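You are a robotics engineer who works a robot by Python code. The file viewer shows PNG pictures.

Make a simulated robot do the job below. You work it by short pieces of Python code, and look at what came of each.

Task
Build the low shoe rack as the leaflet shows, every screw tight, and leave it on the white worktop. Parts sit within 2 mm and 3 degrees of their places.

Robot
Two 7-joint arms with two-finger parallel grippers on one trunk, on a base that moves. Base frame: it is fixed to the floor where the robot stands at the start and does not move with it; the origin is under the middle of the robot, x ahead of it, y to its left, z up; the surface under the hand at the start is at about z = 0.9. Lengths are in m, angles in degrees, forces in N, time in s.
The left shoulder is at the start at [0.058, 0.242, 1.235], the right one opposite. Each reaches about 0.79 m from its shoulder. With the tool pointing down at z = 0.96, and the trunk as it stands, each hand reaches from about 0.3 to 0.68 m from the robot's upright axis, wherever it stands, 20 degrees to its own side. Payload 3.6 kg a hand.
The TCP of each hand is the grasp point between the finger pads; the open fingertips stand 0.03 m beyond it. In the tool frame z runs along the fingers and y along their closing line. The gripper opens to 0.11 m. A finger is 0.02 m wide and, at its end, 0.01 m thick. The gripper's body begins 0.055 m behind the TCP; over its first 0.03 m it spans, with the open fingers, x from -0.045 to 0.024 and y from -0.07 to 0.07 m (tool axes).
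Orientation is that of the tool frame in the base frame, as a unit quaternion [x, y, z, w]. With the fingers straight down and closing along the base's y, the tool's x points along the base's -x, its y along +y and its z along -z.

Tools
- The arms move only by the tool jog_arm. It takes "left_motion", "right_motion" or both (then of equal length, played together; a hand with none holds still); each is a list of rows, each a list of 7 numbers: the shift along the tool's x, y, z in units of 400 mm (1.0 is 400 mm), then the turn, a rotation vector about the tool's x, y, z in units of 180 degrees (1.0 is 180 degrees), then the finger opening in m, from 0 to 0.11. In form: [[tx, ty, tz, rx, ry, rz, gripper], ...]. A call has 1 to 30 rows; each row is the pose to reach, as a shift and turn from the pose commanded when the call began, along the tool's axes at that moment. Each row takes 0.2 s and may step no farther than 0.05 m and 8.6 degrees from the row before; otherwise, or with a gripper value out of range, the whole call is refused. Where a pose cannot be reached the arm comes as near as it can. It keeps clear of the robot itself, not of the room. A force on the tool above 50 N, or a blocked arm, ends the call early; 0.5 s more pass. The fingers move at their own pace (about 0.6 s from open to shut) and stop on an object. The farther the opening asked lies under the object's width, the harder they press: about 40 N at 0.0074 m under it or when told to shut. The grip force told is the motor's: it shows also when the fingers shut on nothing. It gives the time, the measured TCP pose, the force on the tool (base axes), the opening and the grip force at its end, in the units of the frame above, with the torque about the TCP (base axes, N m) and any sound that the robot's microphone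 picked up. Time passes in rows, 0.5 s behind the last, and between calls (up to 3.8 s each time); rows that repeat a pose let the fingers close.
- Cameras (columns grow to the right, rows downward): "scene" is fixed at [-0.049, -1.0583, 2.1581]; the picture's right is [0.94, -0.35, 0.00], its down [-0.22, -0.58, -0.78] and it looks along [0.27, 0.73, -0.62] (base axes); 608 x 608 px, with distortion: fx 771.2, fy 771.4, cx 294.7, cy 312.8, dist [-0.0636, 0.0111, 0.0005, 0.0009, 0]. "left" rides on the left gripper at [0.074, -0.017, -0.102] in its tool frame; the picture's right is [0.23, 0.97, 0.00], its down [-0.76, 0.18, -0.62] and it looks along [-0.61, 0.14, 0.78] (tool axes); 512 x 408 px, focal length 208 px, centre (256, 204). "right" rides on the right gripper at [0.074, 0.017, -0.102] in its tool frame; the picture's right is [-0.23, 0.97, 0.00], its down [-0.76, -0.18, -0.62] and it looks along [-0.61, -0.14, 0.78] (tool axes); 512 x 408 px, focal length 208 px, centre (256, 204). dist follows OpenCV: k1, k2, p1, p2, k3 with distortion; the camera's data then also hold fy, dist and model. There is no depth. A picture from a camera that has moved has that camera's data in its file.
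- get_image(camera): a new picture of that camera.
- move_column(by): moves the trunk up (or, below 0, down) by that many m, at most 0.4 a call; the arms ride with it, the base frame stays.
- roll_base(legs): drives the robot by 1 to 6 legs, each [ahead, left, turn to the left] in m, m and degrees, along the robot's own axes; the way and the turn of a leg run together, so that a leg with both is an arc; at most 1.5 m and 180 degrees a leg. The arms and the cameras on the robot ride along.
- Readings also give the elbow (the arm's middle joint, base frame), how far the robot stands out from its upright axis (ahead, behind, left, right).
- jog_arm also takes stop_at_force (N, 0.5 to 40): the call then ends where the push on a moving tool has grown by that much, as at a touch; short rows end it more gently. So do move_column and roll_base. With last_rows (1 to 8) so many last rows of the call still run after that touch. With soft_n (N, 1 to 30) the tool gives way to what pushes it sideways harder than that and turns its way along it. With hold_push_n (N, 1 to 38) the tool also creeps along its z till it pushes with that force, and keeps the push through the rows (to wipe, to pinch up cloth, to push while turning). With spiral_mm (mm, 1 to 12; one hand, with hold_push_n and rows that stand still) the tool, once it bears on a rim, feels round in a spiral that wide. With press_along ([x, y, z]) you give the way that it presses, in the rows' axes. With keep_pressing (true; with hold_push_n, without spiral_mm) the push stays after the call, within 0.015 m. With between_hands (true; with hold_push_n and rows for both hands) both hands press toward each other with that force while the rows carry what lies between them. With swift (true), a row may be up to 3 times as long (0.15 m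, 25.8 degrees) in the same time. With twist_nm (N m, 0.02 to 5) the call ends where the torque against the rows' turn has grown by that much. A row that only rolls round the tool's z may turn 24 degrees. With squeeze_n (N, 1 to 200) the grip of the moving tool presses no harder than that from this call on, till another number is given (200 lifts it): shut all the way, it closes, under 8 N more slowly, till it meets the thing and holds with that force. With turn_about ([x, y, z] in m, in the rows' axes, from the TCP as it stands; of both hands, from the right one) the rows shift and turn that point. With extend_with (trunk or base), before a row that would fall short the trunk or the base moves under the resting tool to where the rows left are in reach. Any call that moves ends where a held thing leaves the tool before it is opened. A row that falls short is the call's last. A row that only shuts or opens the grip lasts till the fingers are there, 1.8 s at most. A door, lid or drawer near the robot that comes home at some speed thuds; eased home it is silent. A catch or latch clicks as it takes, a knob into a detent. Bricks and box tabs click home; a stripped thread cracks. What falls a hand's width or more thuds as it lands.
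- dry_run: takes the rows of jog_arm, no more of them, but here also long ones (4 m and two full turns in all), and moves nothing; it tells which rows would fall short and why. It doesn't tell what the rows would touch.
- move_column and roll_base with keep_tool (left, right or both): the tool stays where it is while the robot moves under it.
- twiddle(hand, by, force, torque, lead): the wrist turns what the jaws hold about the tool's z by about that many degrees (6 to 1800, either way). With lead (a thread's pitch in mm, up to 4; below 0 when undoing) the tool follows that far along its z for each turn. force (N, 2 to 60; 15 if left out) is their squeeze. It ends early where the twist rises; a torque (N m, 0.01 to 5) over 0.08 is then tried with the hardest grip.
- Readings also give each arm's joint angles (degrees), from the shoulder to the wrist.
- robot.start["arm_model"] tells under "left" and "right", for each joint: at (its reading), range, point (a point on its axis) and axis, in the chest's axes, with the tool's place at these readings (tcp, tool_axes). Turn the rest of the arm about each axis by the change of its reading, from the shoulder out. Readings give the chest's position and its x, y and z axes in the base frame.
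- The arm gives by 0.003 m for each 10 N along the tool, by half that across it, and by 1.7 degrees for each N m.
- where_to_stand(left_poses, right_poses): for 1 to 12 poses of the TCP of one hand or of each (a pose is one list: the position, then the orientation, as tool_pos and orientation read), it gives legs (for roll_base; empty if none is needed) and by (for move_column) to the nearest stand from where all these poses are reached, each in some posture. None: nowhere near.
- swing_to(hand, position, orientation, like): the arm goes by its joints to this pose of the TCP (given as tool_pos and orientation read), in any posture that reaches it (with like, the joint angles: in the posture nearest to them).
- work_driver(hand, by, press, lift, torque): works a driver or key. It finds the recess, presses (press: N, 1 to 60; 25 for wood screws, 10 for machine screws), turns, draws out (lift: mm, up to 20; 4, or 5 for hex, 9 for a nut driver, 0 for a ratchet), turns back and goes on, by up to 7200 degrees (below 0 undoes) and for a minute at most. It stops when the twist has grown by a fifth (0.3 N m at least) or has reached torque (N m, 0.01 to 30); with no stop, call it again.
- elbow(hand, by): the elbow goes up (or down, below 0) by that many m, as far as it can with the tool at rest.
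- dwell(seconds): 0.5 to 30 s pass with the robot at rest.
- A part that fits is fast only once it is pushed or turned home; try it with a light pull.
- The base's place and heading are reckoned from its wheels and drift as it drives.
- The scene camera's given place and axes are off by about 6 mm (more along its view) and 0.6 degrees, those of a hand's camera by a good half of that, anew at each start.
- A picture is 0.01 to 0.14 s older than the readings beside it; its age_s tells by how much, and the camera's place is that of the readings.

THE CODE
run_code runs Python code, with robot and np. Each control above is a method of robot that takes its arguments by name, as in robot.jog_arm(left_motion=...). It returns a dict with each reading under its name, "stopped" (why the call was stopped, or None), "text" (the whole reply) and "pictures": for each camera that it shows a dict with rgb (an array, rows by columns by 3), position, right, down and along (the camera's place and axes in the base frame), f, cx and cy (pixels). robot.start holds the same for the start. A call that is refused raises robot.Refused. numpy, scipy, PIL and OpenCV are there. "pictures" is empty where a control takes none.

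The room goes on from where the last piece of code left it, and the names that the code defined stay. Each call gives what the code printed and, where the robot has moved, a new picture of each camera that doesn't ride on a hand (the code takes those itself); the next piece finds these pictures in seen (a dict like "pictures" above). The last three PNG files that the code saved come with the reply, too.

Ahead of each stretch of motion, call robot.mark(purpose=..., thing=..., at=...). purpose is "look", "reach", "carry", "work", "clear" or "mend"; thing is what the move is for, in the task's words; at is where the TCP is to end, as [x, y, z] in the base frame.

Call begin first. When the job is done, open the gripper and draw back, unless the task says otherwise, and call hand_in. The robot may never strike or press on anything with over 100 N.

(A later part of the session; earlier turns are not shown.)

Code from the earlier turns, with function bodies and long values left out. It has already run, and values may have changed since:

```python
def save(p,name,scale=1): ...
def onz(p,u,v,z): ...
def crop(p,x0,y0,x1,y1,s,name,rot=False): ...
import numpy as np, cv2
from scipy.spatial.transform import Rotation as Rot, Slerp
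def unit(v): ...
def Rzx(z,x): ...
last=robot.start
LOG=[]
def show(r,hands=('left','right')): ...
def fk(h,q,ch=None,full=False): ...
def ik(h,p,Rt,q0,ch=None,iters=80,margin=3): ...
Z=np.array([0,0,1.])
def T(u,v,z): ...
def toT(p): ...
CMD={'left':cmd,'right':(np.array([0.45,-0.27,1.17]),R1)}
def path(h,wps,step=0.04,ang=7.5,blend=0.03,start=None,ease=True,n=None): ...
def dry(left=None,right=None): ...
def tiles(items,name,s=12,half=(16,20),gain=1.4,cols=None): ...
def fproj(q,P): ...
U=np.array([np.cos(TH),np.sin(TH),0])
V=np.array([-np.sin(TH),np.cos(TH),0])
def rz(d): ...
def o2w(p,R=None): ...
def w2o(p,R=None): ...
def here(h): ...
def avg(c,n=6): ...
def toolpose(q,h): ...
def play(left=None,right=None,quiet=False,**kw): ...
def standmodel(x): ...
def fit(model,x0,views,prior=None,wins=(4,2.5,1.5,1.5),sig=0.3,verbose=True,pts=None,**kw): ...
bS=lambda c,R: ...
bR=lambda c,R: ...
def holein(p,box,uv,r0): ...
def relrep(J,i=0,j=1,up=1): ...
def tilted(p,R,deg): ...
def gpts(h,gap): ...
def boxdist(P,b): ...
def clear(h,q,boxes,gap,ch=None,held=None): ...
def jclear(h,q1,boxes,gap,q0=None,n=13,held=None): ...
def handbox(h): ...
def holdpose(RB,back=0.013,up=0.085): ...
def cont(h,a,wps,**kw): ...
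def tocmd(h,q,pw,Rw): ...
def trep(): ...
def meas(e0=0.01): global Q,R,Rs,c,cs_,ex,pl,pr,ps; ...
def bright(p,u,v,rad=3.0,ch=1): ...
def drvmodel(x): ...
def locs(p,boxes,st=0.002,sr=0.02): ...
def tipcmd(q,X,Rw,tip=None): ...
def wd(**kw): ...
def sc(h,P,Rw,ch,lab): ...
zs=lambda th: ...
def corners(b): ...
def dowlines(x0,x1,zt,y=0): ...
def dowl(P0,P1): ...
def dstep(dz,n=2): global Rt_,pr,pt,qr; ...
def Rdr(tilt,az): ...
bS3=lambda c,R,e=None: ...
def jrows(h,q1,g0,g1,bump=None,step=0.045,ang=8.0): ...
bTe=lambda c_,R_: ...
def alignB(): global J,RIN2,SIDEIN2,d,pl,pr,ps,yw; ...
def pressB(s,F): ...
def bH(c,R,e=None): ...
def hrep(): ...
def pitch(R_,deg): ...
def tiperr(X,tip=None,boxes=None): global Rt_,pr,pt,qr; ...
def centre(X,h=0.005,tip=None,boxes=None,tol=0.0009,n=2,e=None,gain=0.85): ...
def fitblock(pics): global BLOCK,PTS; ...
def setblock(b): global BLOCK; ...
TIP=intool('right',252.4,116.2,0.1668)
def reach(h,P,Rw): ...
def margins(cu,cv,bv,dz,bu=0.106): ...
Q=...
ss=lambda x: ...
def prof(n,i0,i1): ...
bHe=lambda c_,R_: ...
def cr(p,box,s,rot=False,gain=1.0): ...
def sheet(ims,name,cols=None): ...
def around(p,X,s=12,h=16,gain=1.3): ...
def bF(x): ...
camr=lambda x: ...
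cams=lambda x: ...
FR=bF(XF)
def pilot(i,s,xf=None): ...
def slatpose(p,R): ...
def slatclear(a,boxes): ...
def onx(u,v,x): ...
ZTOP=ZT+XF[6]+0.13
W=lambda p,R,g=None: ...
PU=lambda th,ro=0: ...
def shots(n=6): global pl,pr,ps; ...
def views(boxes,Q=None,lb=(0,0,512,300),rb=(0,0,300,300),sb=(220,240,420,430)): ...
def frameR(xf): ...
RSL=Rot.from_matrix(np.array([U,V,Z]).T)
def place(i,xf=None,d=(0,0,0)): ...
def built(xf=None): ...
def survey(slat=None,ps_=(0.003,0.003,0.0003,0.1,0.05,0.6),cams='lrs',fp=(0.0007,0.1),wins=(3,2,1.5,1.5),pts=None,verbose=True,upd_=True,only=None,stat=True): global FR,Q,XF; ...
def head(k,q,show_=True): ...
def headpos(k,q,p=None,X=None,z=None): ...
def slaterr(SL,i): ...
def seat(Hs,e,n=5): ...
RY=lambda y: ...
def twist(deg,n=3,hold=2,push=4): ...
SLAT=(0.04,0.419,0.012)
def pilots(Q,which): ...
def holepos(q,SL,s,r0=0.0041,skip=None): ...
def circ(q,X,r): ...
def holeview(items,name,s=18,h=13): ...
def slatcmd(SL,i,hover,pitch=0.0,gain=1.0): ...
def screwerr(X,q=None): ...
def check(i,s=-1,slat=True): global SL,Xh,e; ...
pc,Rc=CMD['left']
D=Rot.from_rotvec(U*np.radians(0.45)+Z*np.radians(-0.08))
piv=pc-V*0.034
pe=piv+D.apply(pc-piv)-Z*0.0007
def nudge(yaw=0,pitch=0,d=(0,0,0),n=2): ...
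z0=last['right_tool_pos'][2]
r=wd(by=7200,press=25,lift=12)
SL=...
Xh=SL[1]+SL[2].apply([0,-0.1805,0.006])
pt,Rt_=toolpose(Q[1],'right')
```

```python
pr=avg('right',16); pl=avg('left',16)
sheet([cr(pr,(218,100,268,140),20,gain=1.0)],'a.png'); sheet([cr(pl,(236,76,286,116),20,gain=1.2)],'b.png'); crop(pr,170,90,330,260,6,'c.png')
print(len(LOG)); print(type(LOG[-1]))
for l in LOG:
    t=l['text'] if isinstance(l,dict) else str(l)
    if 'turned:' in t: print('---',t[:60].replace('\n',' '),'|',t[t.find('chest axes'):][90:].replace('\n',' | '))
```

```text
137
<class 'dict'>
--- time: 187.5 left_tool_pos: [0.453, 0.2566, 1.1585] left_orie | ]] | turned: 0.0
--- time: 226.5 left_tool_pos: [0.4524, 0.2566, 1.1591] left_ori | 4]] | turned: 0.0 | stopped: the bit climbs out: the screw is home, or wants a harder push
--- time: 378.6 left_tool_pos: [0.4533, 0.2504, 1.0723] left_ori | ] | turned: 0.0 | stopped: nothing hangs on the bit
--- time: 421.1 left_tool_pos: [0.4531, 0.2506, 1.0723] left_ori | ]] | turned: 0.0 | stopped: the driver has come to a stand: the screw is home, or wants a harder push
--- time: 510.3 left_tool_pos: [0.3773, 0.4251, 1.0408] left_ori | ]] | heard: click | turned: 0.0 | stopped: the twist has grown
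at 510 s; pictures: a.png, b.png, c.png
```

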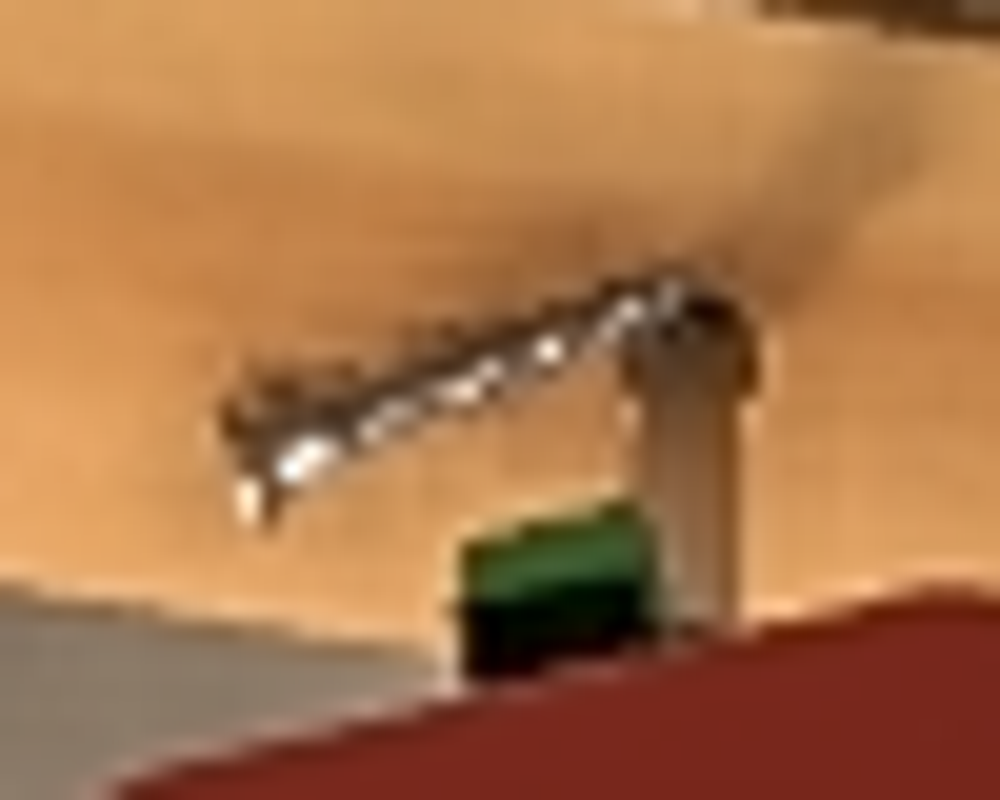

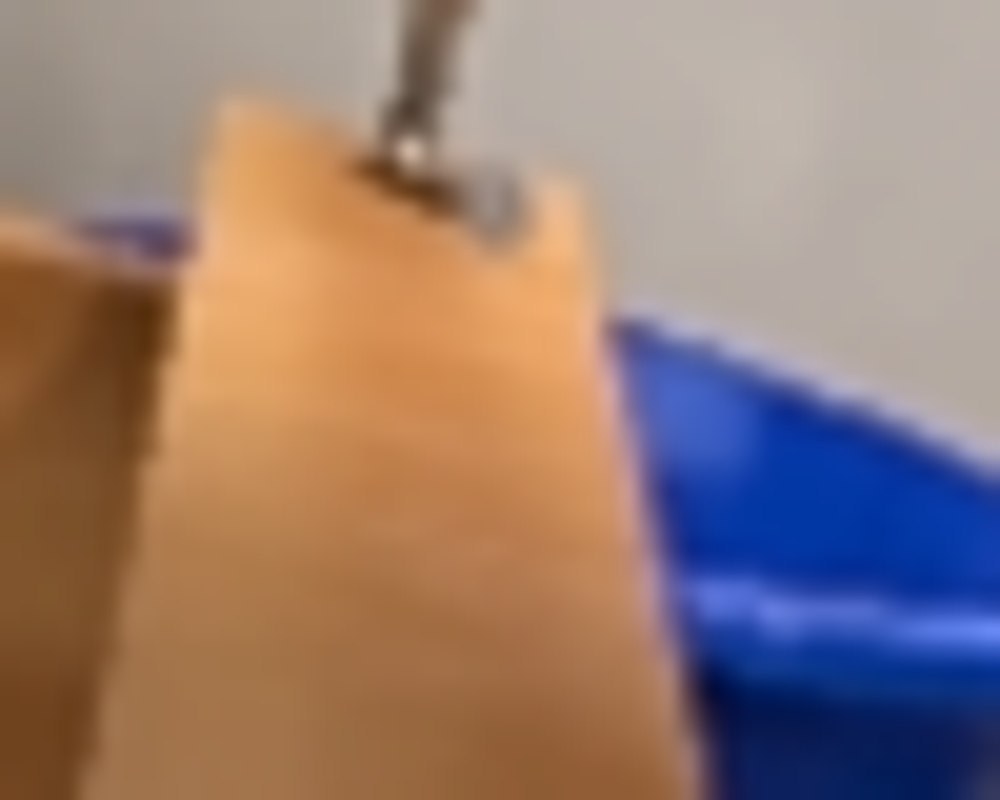

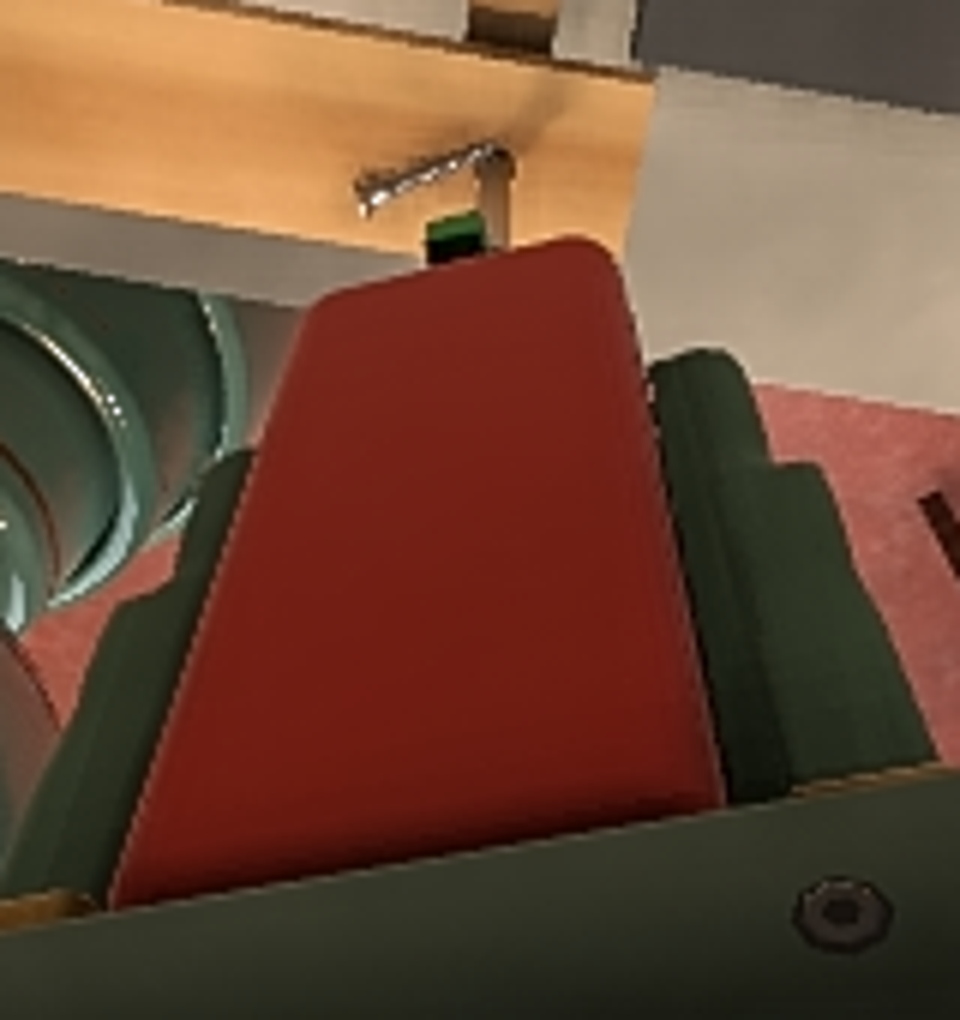

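```python
p0,R0=CMD['right']; tip=p0+R0.apply(TIP); R1=R0*rz(-0.6); p1=tip-R1.apply(TIP)
robot.mark(purpose='mend',thing='screw that came off the bit',at=[float(x) for x in p1+Z*0.012])
r=play(right=[(p1+Z*z,R1,0.0) for z in (0,0.001,0.0025,0.004,0.006,0.009,0.012)],stop_at_force=2.5)
shots(); sheet([cr(pr,(218,95,268,135),14),cr(pl,(236,76,286,116),14,gain=1.2)],'a.png'); show(r,['left'])
```

```text
t 512.0 stopped: None
  right [0.4231 0.0315 1.2143] [0.968 0.252 0.003 0.   ] F [-0.6, -0.9, -5.2] M [-0.05, 0.12, 0.31] gap 0.0417 39.7 q [107.9, 69.1, -71.9, 131.3, -119.6, 139.4, -8.4]
  | right joints allow a turn about the tool's z of: [190.0, -170.0]
right cmd [0.4224 0.0313 1.2141] meas-cmd [0.6799 0.1638 0.1927] [-0.1481  0.3092 -0.0531]
t 512.0 stopped: None
  left [0.3776 0.425  1.0409] [ 0.525 -0.465  0.532  0.474] F [1.4, 0.2, 0.9] M [-0.49, -0.11, -0.06] gap 0.039 40.1 q [29.8, 62.6, -59.1, 119.5, -33.2, 46.1, -122.1]
  | right joints allow a turn about the tool's z of: [190.0, -170.0]
at 512 s; pictures: scene, a.png
```

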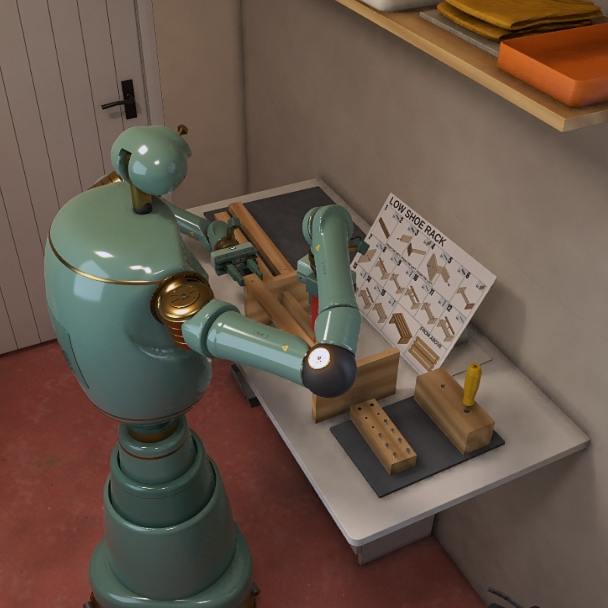

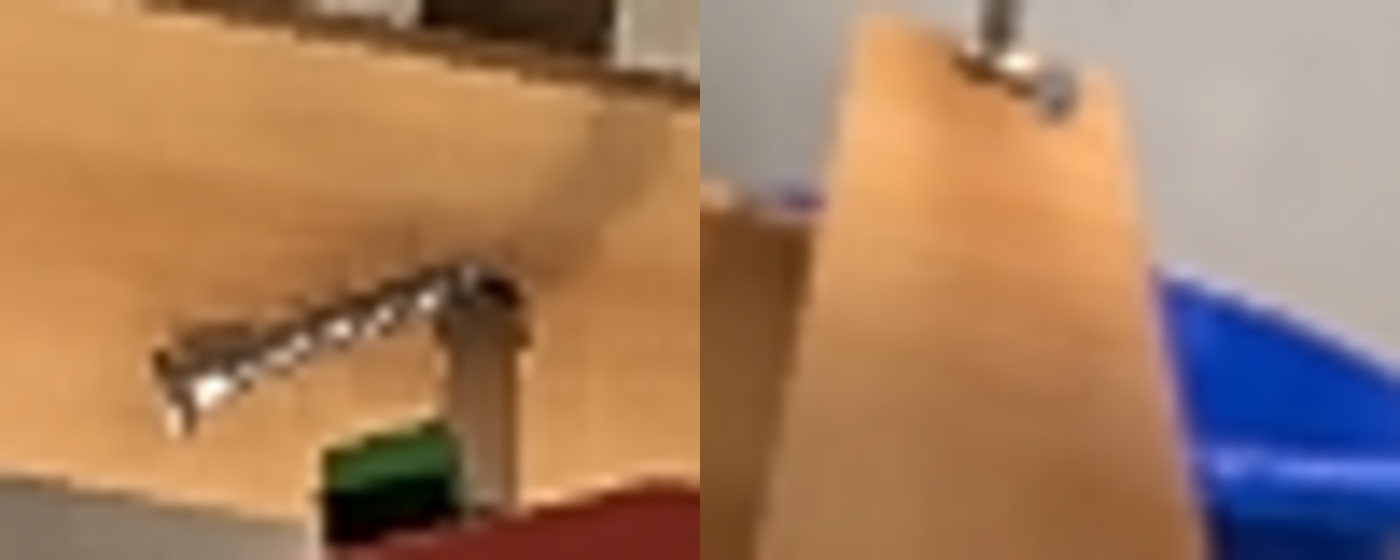

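```python
p0,R0=CMD['right']
r=play(right=[(p0-Z*z,R0,0.0) for z in (0.002,0.005,0.008,0.0105,0.012)]); show(r,['left'])
def rollbit(deg,n=3,dz=0.0):
    p0,R0=CMD['right']; tip=p0+R0.apply(TIP); rows=[]
    for t in np.linspace(0,1,n+1)[1:]:
        R1=R0*rz(-deg*t); rows.append((tip-R1.apply(TIP)+Z*dz*t,R1,0.0))
    return play(right=rows)
r=rollbit(5,3); show(r,['left'])
shots(); sheet([cr(pr,(218,95,268,135),14),cr(pl,(236,76,286,116),14,gain=1.2)],'a.png')
```

```text
t 513.2 stopped: None
  right [0.4234 0.0307 1.2025] [ 0.968  0.252  0.005 -0.002] F [-0.8, 0.5, -3.5] M [0.05, 0.07, 0.33] gap 0.0417 40.3 q [105.6, 70.2, -71.7, 132.6, -119.5, 136.9, -6.9]
  | right joints allow a turn about the tool's z of: [190.0, -170.0]
right cmd [0.4224 0.0313 1.2021] meas-cmd [ 0.9799 -0.6362  0.3927] [ 0.1314  0.1453 -0.0519]
t 513.2 stopped: None
  left [0.3775 0.4249 1.0409] [ 0.533 -0.472  0.524  0.468] F [0.3, -0.9, 2.5] M [0.33, 0.12, -0.13] gap 0.039 40.4 q [31.1, 63.3, -60.0, 120.2, -34.4, 44.9, -119.9]
  | right joints allow a turn about the tool's z of: [190.0, -170.0]
t 514.2 stopped: None
  right [0.4214 0.0318 1.2018] [0.956 0.293 0.006 0.002] F [-0.2, 0.3, -3.0] M [0.04, 0.05, 0.36] gap 0.0417 40.1 q [106.2, 69.9, -72.1, 133.3, -119.5, 136.8, -11.0]
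  | right joints allow a turn about the tool's z of: [200.0, -160.0]
right cmd [0.4224 0.0314 1.2021] meas-cmd [-0.967   0.3535 -0.3071] [-0.2509 -0.0827 -0.1593]
t 514.2 stopped: None
  left [0.3775 0.4251 1.0409] [ 0.532 -0.472  0.524  0.469] F [2.1, -0.9, 2.7] M [0.25, 0.06, -0.24] gap 0.039 39.9 q [31.1, 63.2, -59.9, 120.1, -34.4, 45.1, -120.1]
  | right joints allow a turn about the tool's z of: [200.0, -160.0]
at 514 s; pictures: scene, a.png
```

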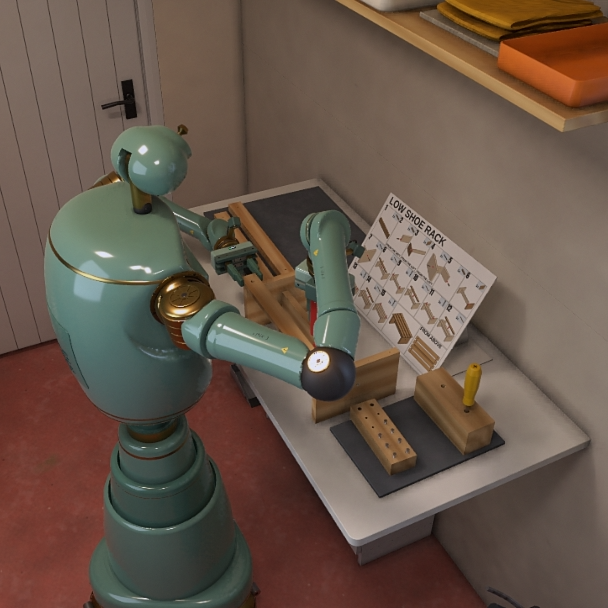

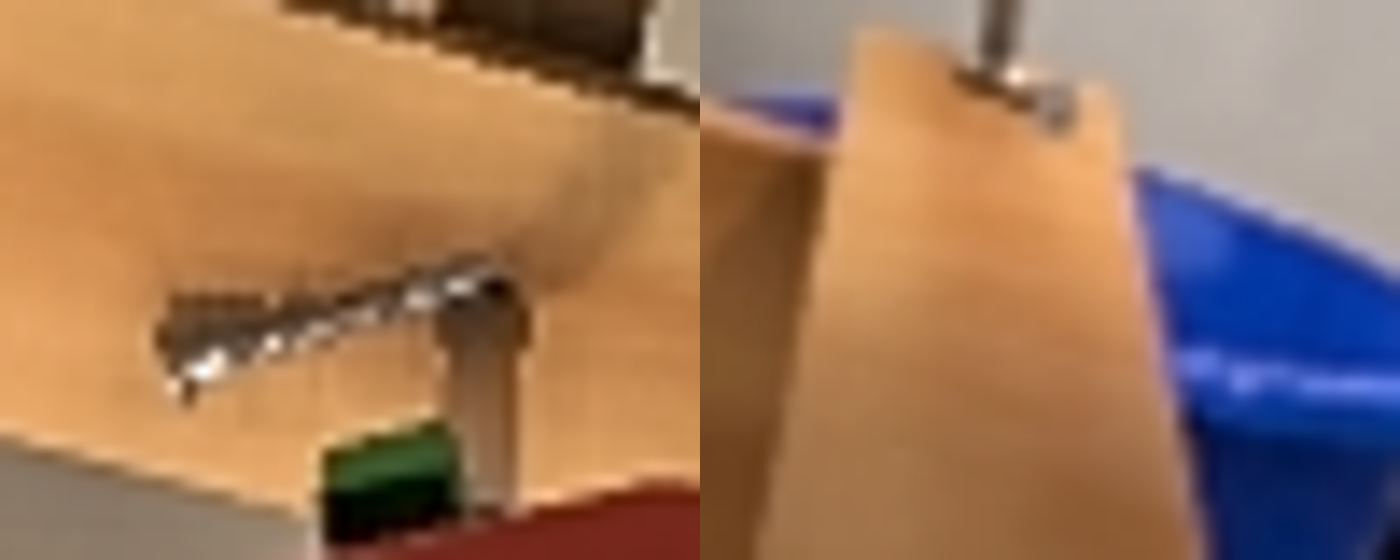

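```python
r=rollbit(10,4); show(r,['left'])
shots(4); sheet([cr(pr,(218,95,268,135),14),cr(pl,(236,76,286,116),14,gain=1.2)],'a.png')
```

```text
t 515.5 stopped: None
  right [0.4217 0.032  1.2019] [0.928 0.374 0.007 0.002] F [-0.1, -1.4, -2.8] M [-0.15, 0.04, 0.29] gap 0.0417 39.8 q [107.0, 70.0, -73.0, 133.3, -118.9, 136.1, -20.4]
  | right joints allow a turn about the tool's z of: [210.0, -150.0]
right cmd [0.4222 0.0317 1.2021] meas-cmd [-0.5333  0.349  -0.2065] [-0.1436 -0.1867 -0.3374]
t 515.5 stopped: None
  left [0.3773 0.4253 1.0408] [ 0.533 -0.471  0.525  0.468] F [-0.4, 0.2, 3.0] M [0.35, 0.1, -0.07] gap 0.039 40.6 q [30.9, 63.2, -59.8, 120.1, -34.2, 45.1, -120.3]
  | right joints allow a turn about the tool's z of: [210.0, -150.0]
at 515 s; pictures: scene, a.png
```

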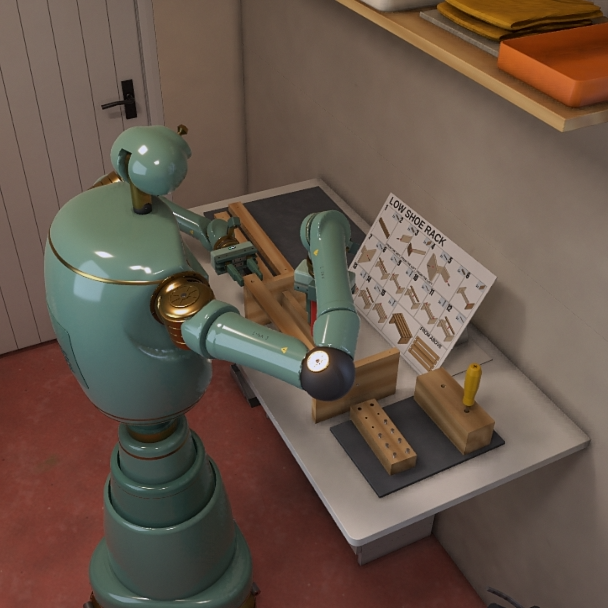

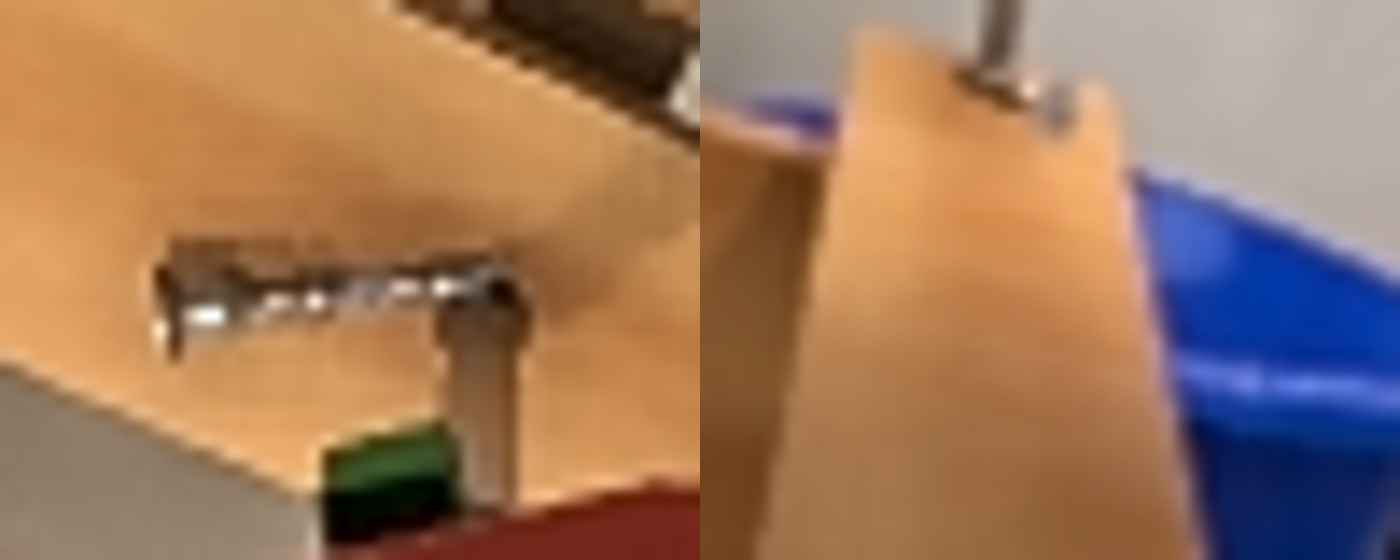

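```python
def rows_nudge(yaw=0,pitch=0,d=(0,0,0),n=2):
    pc,Rc=CMD['left']; out=[]
    for t in np.linspace(0,1,n+1)[1:]:
        D=Rot.from_rotvec((U*np.radians(pitch)+Z*np.radians(yaw))*t); piv=pc-V*0.034; out.append((piv+D.apply(pc-piv)+RSL.apply(np.array(d)*0.001*t),D*Rc,0.0))
    return out
def rows_roll(deg,n=3,dz=0.0):
    p0,R0=CMD['right']; tip=p0+R0.apply(TIP)
    return [(tip-(R0*rz(-deg*t)).apply(TIP)+Z*dz*t,R0*rz(-deg*t),0.0) for t in np.linspace(0,1,n+1)[1:]]
r=play(left=rows_nudge(0,0.9,n=3),right=rows_roll(14,5))
shots(4); sheet([cr(pr,(218,95,268,135),14),cr(pl,(236,76,286,116),14,gain=1.2)],'a.png')
```

```text
t 517.1 stopped: None
  left [0.3768 0.4255 1.041 ] [ 0.531 -0.472  0.526  0.467] F [-0.1, -1.3, -0.2] M [-0.23, -0.04, 0.11] gap 0.039 40.5 q [30.7, 63.4, -59.7, 120.4, -34.2, 44.7, -120.4]
  right [0.4233 0.0327 1.2016] [0.876 0.483 0.008 0.   ] F [-1.0, 1.4, -4.1] M [0.13, 0.05, -0.06] gap 0.0417 40.2 q [108.1, 70.3, -74.3, 133.1, -118.0, 135.0, -34.0]
  | left joints allow a turn about the tool's z of: [70.0, -350.0]
  | right joints allow a turn about the tool's z of: [220.0, -140.0]
left cmd [0.3774 0.425  1.0422] meas-cmd [-0.6007  0.5195 -1.2397] [-0.7448 -0.2787 -0.0409]
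right cmd [0.422  0.0319 1.2021] meas-cmd [ 1.3091  0.808  -0.5047] [ 0.2135 -0.158  -0.4939]
at 517 s; pictures: scene, a.png
```

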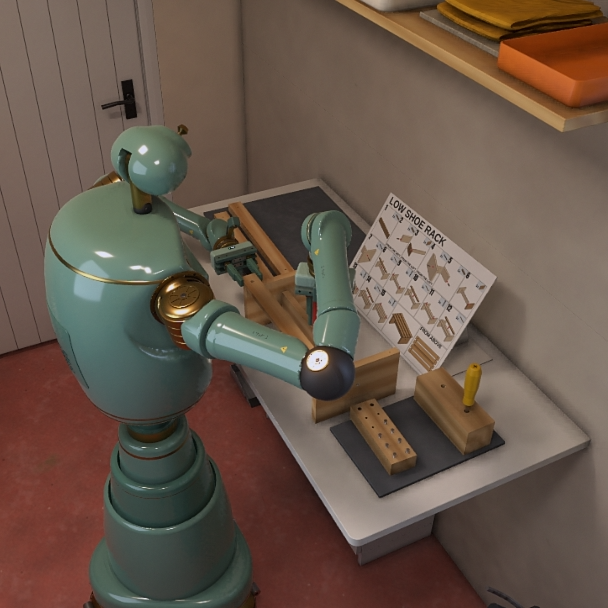

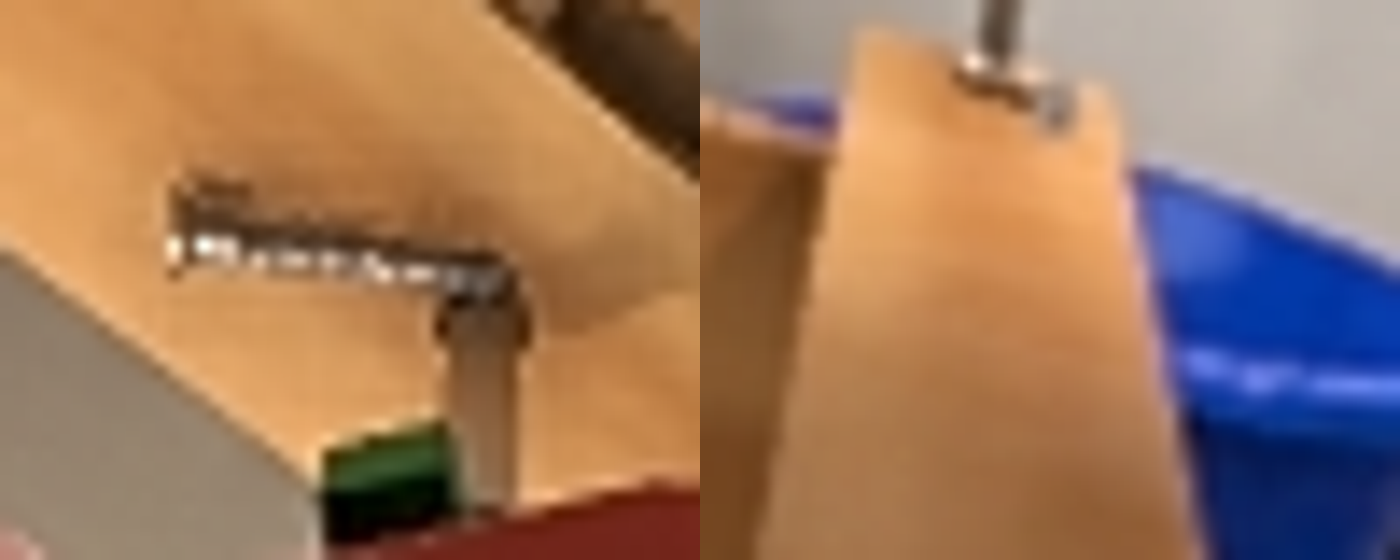

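```python
r=play(right=rows_roll(-0.5,3,0.003)); show(r,['left'])
shots(4); sheet([cr(pr,(218,95,268,135),14),cr(pl,(236,76,286,116),14,gain=1.2)],'a.png')
```

```text
t 517.9 stopped: None
  right [0.4224 0.0311 1.2046] [ 0.878  0.479  0.005 -0.002] F [-1.1, 1.8, -3.3] M [0.29, 0.07, -0.02] gap 0.0417 40.0 q [108.5, 70.2, -74.3, 132.5, -118.0, 135.7, -34.2]
  | right joints allow a turn about the tool's z of: [220.0, -140.0]
right cmd [0.422  0.0319 1.2051] meas-cmd [ 0.3995 -0.7844 -0.5048] [ 0.2449  0.2516 -0.5049]
t 517.9 stopped: None
  left [0.377  0.4252 1.0408] [ 0.531 -0.47   0.528  0.468] F [0.9, -1.6, 0.9] M [-0.39, -0.03, 0.11] gap 0.039 39.9 q [30.4, 63.2, -59.5, 120.2, -34.0, 45.0, -120.8]
  | right joints allow a turn about the tool's z of: [220.0, -140.0]
at 518 s; pictures: scene, a.png
```

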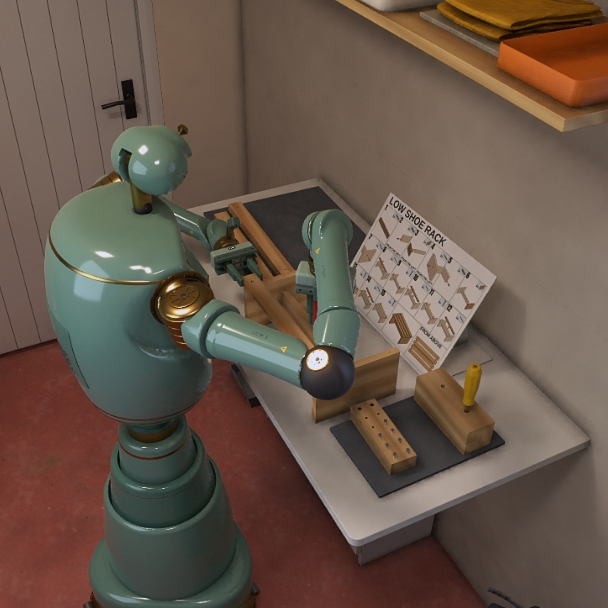

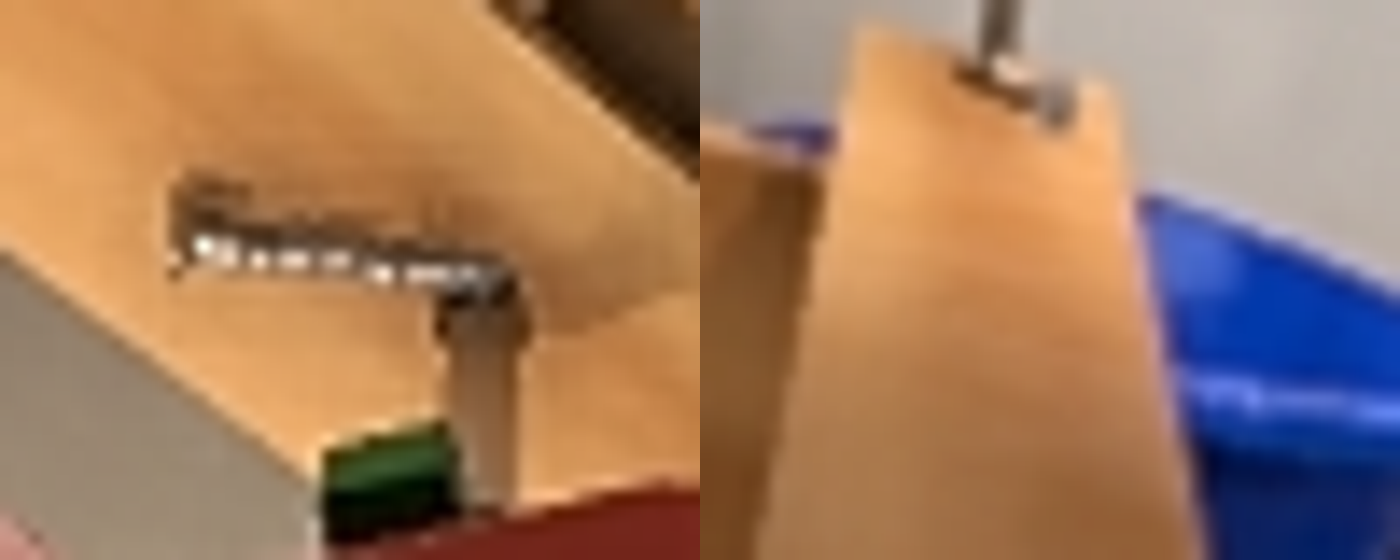

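```python
p0,R0=CMD['right']
r=play(right=[(p0+np.array(d)*0.001,R0,0.0) for d in ((0,0,-1.5),(0,0.4,-2.7),(-0.3,1.0,-2.7),(-0.3,1.0,-2.7))]); show(r,['left'])
```

```text
t 518.7 stopped: None
  right [0.4225 0.0327 1.2025] [0.878 0.479 0.006 0.002] F [-0.2, 0.7, -4.5] M [0.13, 0.03, -0.01] gap 0.0417 39.4 q [108.1, 70.0, -74.4, 133.0, -118.2, 135.4, -33.5]
  | right joints allow a turn about the tool's z of: [220.0, -140.0]
right cmd [0.4217 0.0329 1.2024] meas-cmd [ 0.7995 -0.1844  0.0952] [-0.1011 -0.07   -0.5075]
t 518.7 stopped: None
  left [0.3769 0.4254 1.041 ] [ 0.532 -0.472  0.526  0.467] F [0.4, -0.5, 1.2] M [-0.15, 0.0, 0.06] gap 0.039 39.7 q [30.8, 63.4, -59.8, 120.4, -34.3, 44.8, -120.2]
  | right joints allow a turn about the tool's z of: [220.0, -140.0]
at 519 s; pictures: scene
```

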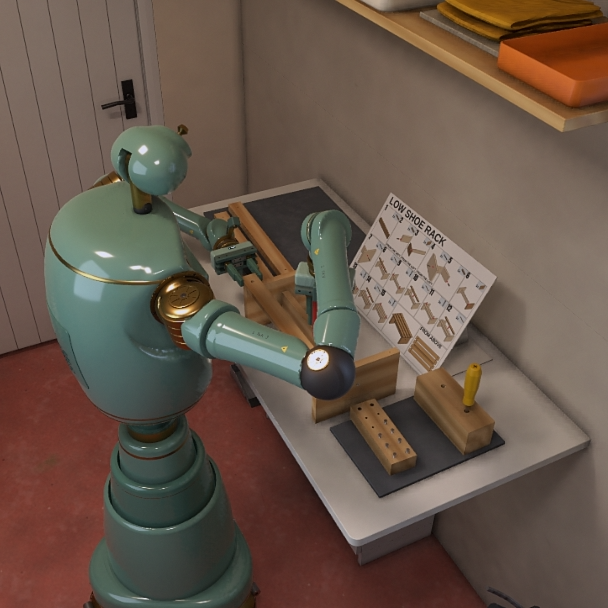

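```python
p0,R0=CMD['right']
r=play(right=[(p0+np.array(d)*0.001,R0,0.0) for d in ((0,0.8,0.7),(0,1.4,1.6),(0,1.6,2.6),(0,1.6,3.0))]); show(r,['left'])
shots(4); sheet([cr(pr,(218,95,268,135),14),cr(pl,(236,76,286,116),14,gain=1.2)],'a.png')
```

```text
t 519.6 stopped: None
  right [0.4222 0.0356 1.2058] [0.878 0.479 0.004 0.007] F [0.6, -1.7, -4.5] M [-0.3, -0.01, -0.05] gap 0.0417 40.4 q [109.0, 68.9, -74.6, 132.7, -118.6, 136.6, -33.5]
  | right joints allow a turn about the tool's z of: [220.0, -140.0]
right cmd [0.4217 0.0345 1.2054] meas-cmd [0.4995 1.1156 0.3952] [-0.7134 -0.1459 -0.511 ]
t 519.6 stopped: None
  left [0.376  0.4262 1.041 ] [ 0.531 -0.47   0.527  0.468] F [0.8, 1.3, -0.2] M [-0.39, -0.05, 0.06] gap 0.039 39.7 q [30.4, 63.4, -59.5, 120.2, -33.9, 45.2, -121.0]
  | right joints allow a turn about the tool's z of: [220.0, -140.0]
at 520 s; pictures: scene, a.png
```

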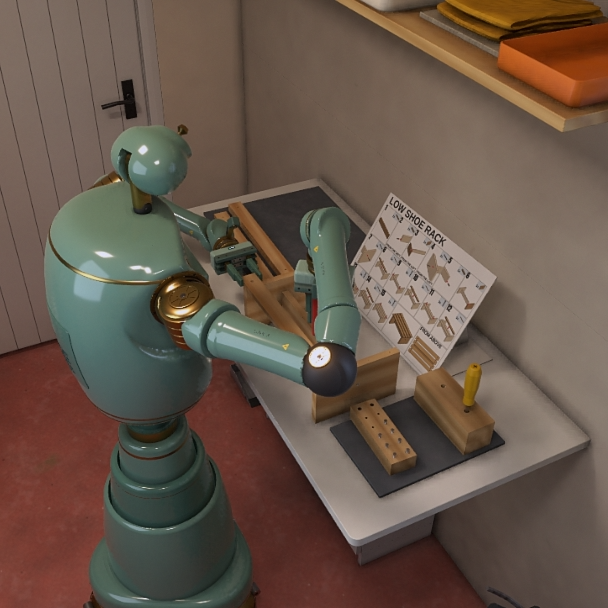

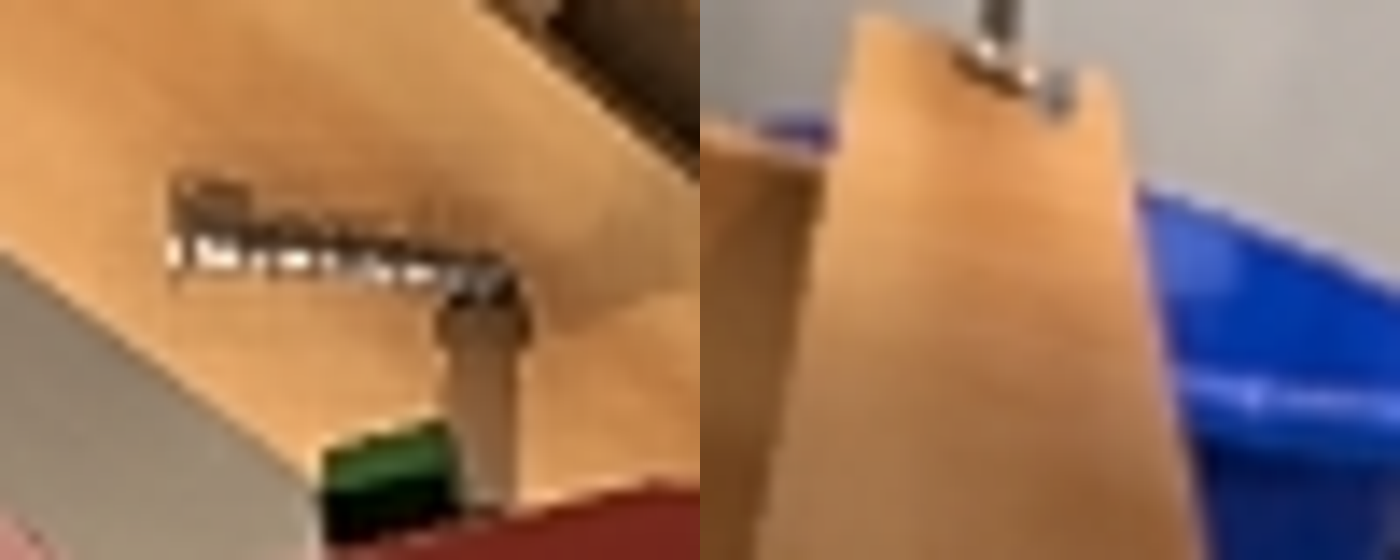

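```python
p0,R0=CMD['right']
r=play(right=[(p0+np.array(d)*0.001,R0,0.0) for d in ((0,-0.3,-1.2),(0,-0.6,-2.6),(0,-0.8,-3.6),(0,-0.8,-3.6))]); show(r,['left'])
shots(10)
SL=survey((SLAT,place(0)[1],place(0)[2]),ps_=(0.002,0.002,0.001,0.2,0.2,0.4),fp=(0.002,0.5),only=dict(r=list(range(len(FR)+2))),verbose=False,wins=(4,3,2,1.5)); slaterr(SL,0)
Xh=SL[1]+SL[2].apply([0,-0.1805,0.006]); pt,Rt_=toolpose(Q[1],'right'); print('bit tip - hole',toT(pt+Rt_.apply(TIP)-Xh)*1000)
tiles([(pr,242,114)],'a.png',s=28,half=(18,13),gain=1.0)
```

```text
t 520.5 stopped: None
  right [0.4214 0.0347 1.203 ] [0.878 0.478 0.004 0.005] F [-0.2, -0.2, -4.2] M [-0.05, -0.02, 0.0] gap 0.0417 39.7 q [108.3, 69.5, -74.5, 133.1, -118.5, 135.8, -33.2]
  | right joints allow a turn about the tool's z of: [220.0, -140.0]
right cmd [0.4217 0.0337 1.2018] meas-cmd [-0.3005  1.0156  1.1952] [-0.5123 -0.0354 -0.6103]
t 520.5 stopped: None
  left [0.3761 0.4258 1.0412] [ 0.532 -0.472  0.525  0.467] F [-0.5, 0.6, 0.6] M [-0.07, -0.04, 0.06] gap 0.039 40.2 q [30.9, 63.5, -59.8, 120.4, -34.4, 44.8, -120.1]
  | right joints allow a turn about the tool's z of: [220.0, -140.0]
 frame [-0.03 -0.44] 0.038  slat [ 0.03 -0.05  0.28] [-0.09 -0.01  0.12] sd [0.23 0.31 0.3 ]  pn [[-0.1, -1.7, -1.7], [-0.1, -0.4, -0.3], [-0.9, -0.6, 0.9]]
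 left hole [-0.2   0.44  0.  ]  right hole [0.3  0.44 0.56]  rot [-0.09 -0.01  0.08]
bit tip - hole [ 0.1191  0.5837 -6.594 ]
tile origin 224 101 scale 28
at 521 s; pictures: scene, a.png
```

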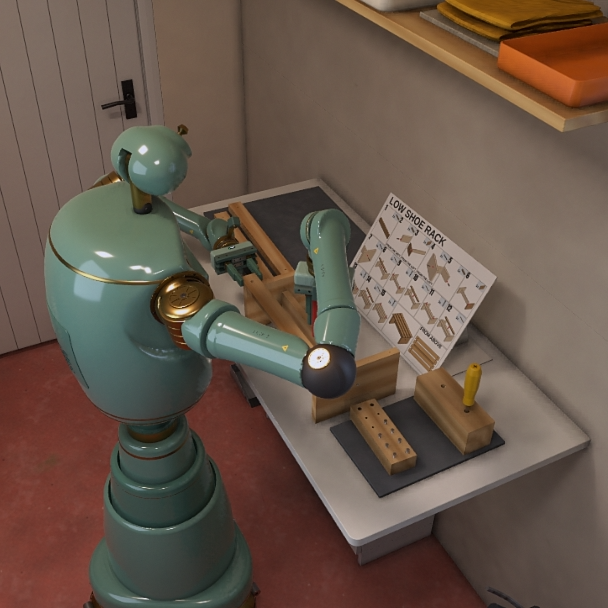

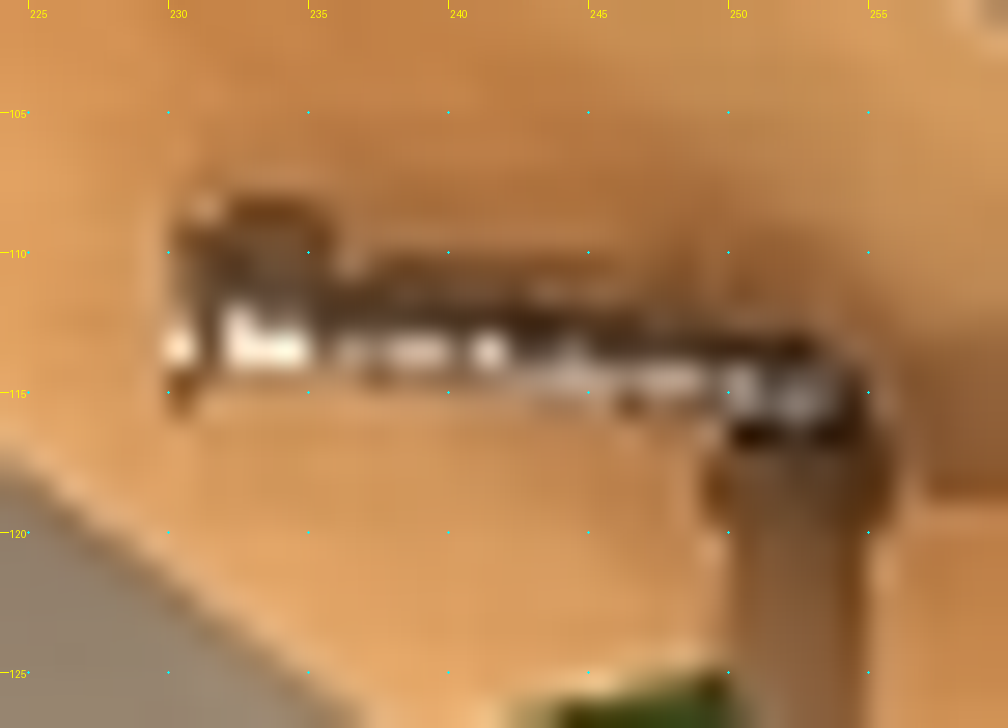

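```python
zt=ZTOP+0.012
Hd=onz(Q[1],230.2,112.2,zt+0.004); Pt=onz(Q[1],254.5,115.3,zt+0.001); print(toT(Hd),toT(Pt),np.linalg.norm(Hd-Pt),toT(Xh))
aS=unit((Pt-Hd)*[1,1,0]); print('azimuth',np.degrees(np.arctan2(aS@U,-aS@V)), fproj(Q[0],np.array([Hd])))
def pinchR(phi,th):
    a=-V*np.cos(np.radians(phi))+U*np.sin(np.radians(phi)); t=np.radians(th)
    return Rzx(a*np.sin(t)-Z*np.cos(t),a*np.cos(t)+Z*np.sin(t)),a
def rbox():
    p,R=o2w(*here('right')); return handbox('right')+[((0.06,0.045,0.16),p+R.apply([-0.002,0,0.025]),R),((0.008,0.008,0.07),p+R.apply([-0.002,0,0.135]),R),((0.03,0.012,0.014),p+R.apply([-0.04,0,0.09]),R)]
qL=np.array(last['left_joint angles'])
for phi,th in ((27,50),(20,50),(15,50),(27,45),(20,55)):
    Rp,a_=pinchR(phi,th); corner=Hd*[1,1,0]+Z*zt; tcp=corner-Rp.apply([-0.01,0,0.03])
    pc,Rc=CMD['left']
    seq=[(pc+V*0.035+Z*0.01,Rc,0.05),W(T(0.43,0.40,1.11),PU(80),0.04),W(T(0.43,0.2,1.13),PU(60),0.02),W(tcp+Z*0.03-a_*0.02,Rp,0.016),W(tcp,Rp,0.016)]
    q=qL.copy()
    for p_,R_,g in path('left',seq,step=0.05,ang=10): q,e_=ik('left',p_,R_,q)
    print(phi,th,np.round(q).astype(int),'%.4f'%e_,np.round([toT(x) for x in o2w(np.array(fk('left',q,None,True)[2]))[[3,5]]],2).tolist(),np.round(clear('left',q,rbox(),0.016),3)); dry(left=seq)
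```

```text
[0.4103 0.0081 1.0468] [ 0.4242 -0.0175  1.0438] 0.029311833747098504 [ 0.4202 -0.0179  1.0433]
azimuth 28.46070015961807 [[261.7077  83.1963]]
27 50 [  99  -14 -105  106 -160   64   64] 0.0000 [[0.45, 0.41, 1.27], [0.34, 0.15, 1.19]] [0.037 0.091 0.012 0.022 0.01  0.049]
every row is in reach
20 50 [  83   -9  -95  106 -160   67   38] 0.0000 [[0.45, 0.43, 1.2], [0.35, 0.16, 1.19]] [0.039 0.087 0.016 0.021 0.01  0.051]
every row is in reach
15 50 [  84   -8  -95  105 -154   61   34] 0.0000 [[0.45, 0.44, 1.2], [0.37, 0.16, 1.19]] [0.04  0.085 0.018 0.021 0.009 0.053]
every row is in reach
27 45 [  87  -14  -95  103 -159   75   43] 0.0000 [[0.45, 0.41, 1.22], [0.34, 0.14, 1.21]] [0.032 0.08  0.007 0.013 0.009 0.046]
every row is in reach
20 55 [  99  -11 -107  107 -160   52   65] 0.0090 [[0.45, 0.43, 1.27], [0.36, 0.17, 1.18]] [0.043 0.092 0.022 0.02  0.01  0.049]
left hand would fall short: row 5 (row 5: joint 5 at its end (1 is at the shoulder); short by 0.019 m and 0.0 degrees; another posture of the arm reaches the last pose; with extend_with the robot looks for a place from which the rows are in reach)
at 521 s; pictures: scene
```

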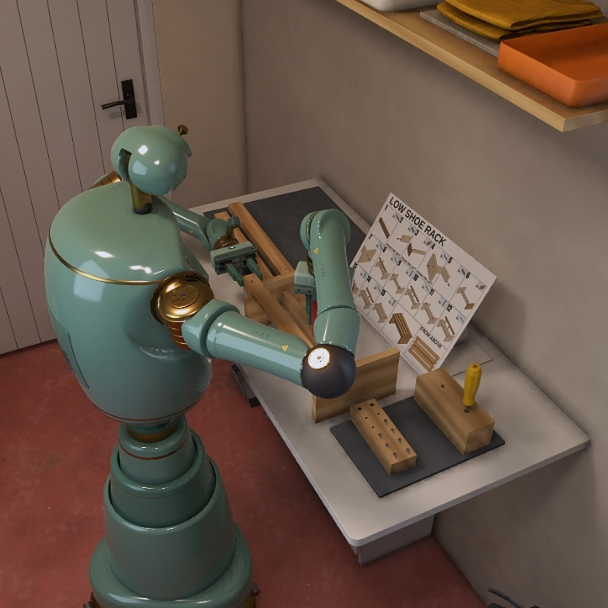

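```python
Rp,a_=pinchR(26,50); corner=Hd*[1,1,0]+Z*zt-a_*0.0003; tcpP=corner-Rp.apply([-0.01,0,0.03])
pc,Rc=CMD['left']
a=[(pc,Rc,0.052)]
a=cont('left',a,[(pc+V*0.012+Z*0.03,Rc,0.052),W(T(0.43,0.34,1.125),PU(72),0.03),W(T(0.425,0.16,1.125),pinchR(12,55)[0],0.016),W(tcpP+Z*0.035-a_*0.03,Rp,0.014),W(tcpP+Z*0.016-a_*0.006,Rp,0.014)],step=0.035,blend=0.015)
q=qL.copy(); cl=[]
for p_,R_,g in a:
    q,e_=ik('left',p_,R_,q); cl.append(clear('left',q,[SL,FR[1]]+rbox(),g))
print(len(a)); print(np.round(np.array(cl)[:,:2].T,3)); print(np.round(np.min(cl,0),3)); r=dry(left=a)
if 'every row' in r['text']:
    robot.mark(purpose='mend',thing='screw lying on the slat',at=[float(x) for x in w2o(tcpP)])
    play(left=a[:1]+a[:1]+a[1:]); show(last,['right']); shots(8); save(pl,'a.png',2); crop(pr,170,40,330,200,6,'b.png')
```

```text
15
[[0.006 0.008 0.03  0.049 0.062 0.061 0.06  0.059 0.058 0.056 0.051 0.044 0.038 0.025 0.015]
 [0.001 0.018 0.042 0.062 0.08  0.074 0.076 0.084 0.102 0.123 0.137 0.134 0.154 0.15  0.142]]
[0.006 0.001 0.024 0.082 0.016 0.013 0.015 0.041]
every row is in reach
t 524.4 stopped: None
  left [0.3977 0.0719 1.0877] [ 0.796 -0.434  0.37   0.202] F [0.5, 0.6, -0.8] M [-0.03, -0.02, -0.02] gap 0.0135 0.0 q [87.7, -11.3, -94.8, 108.4, -163.7, 75.1, 45.8]
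  | left joints allow a turn about the tool's z of: [270.0, -120.0]
left cmd [0.3987 0.0741 1.0857] meas-cmd [-1.023  -2.249   1.9935] [ 0.0931  0.089  -0.076 ]
t 524.4 stopped: None
  right [0.4217 0.0347 1.2031] [0.878 0.478 0.005 0.004] F [0.4, 0.2, -3.0] M [-0.07, 0.01, -0.01] gap 0.0417 39.8 q [108.4, 69.5, -74.3, 133.0, -118.3, 135.8, -33.3]
  | left joints allow a turn about the tool's z of: [270.0, -120.0]
at 524 s; pictures: scene, a.png, b.png
```

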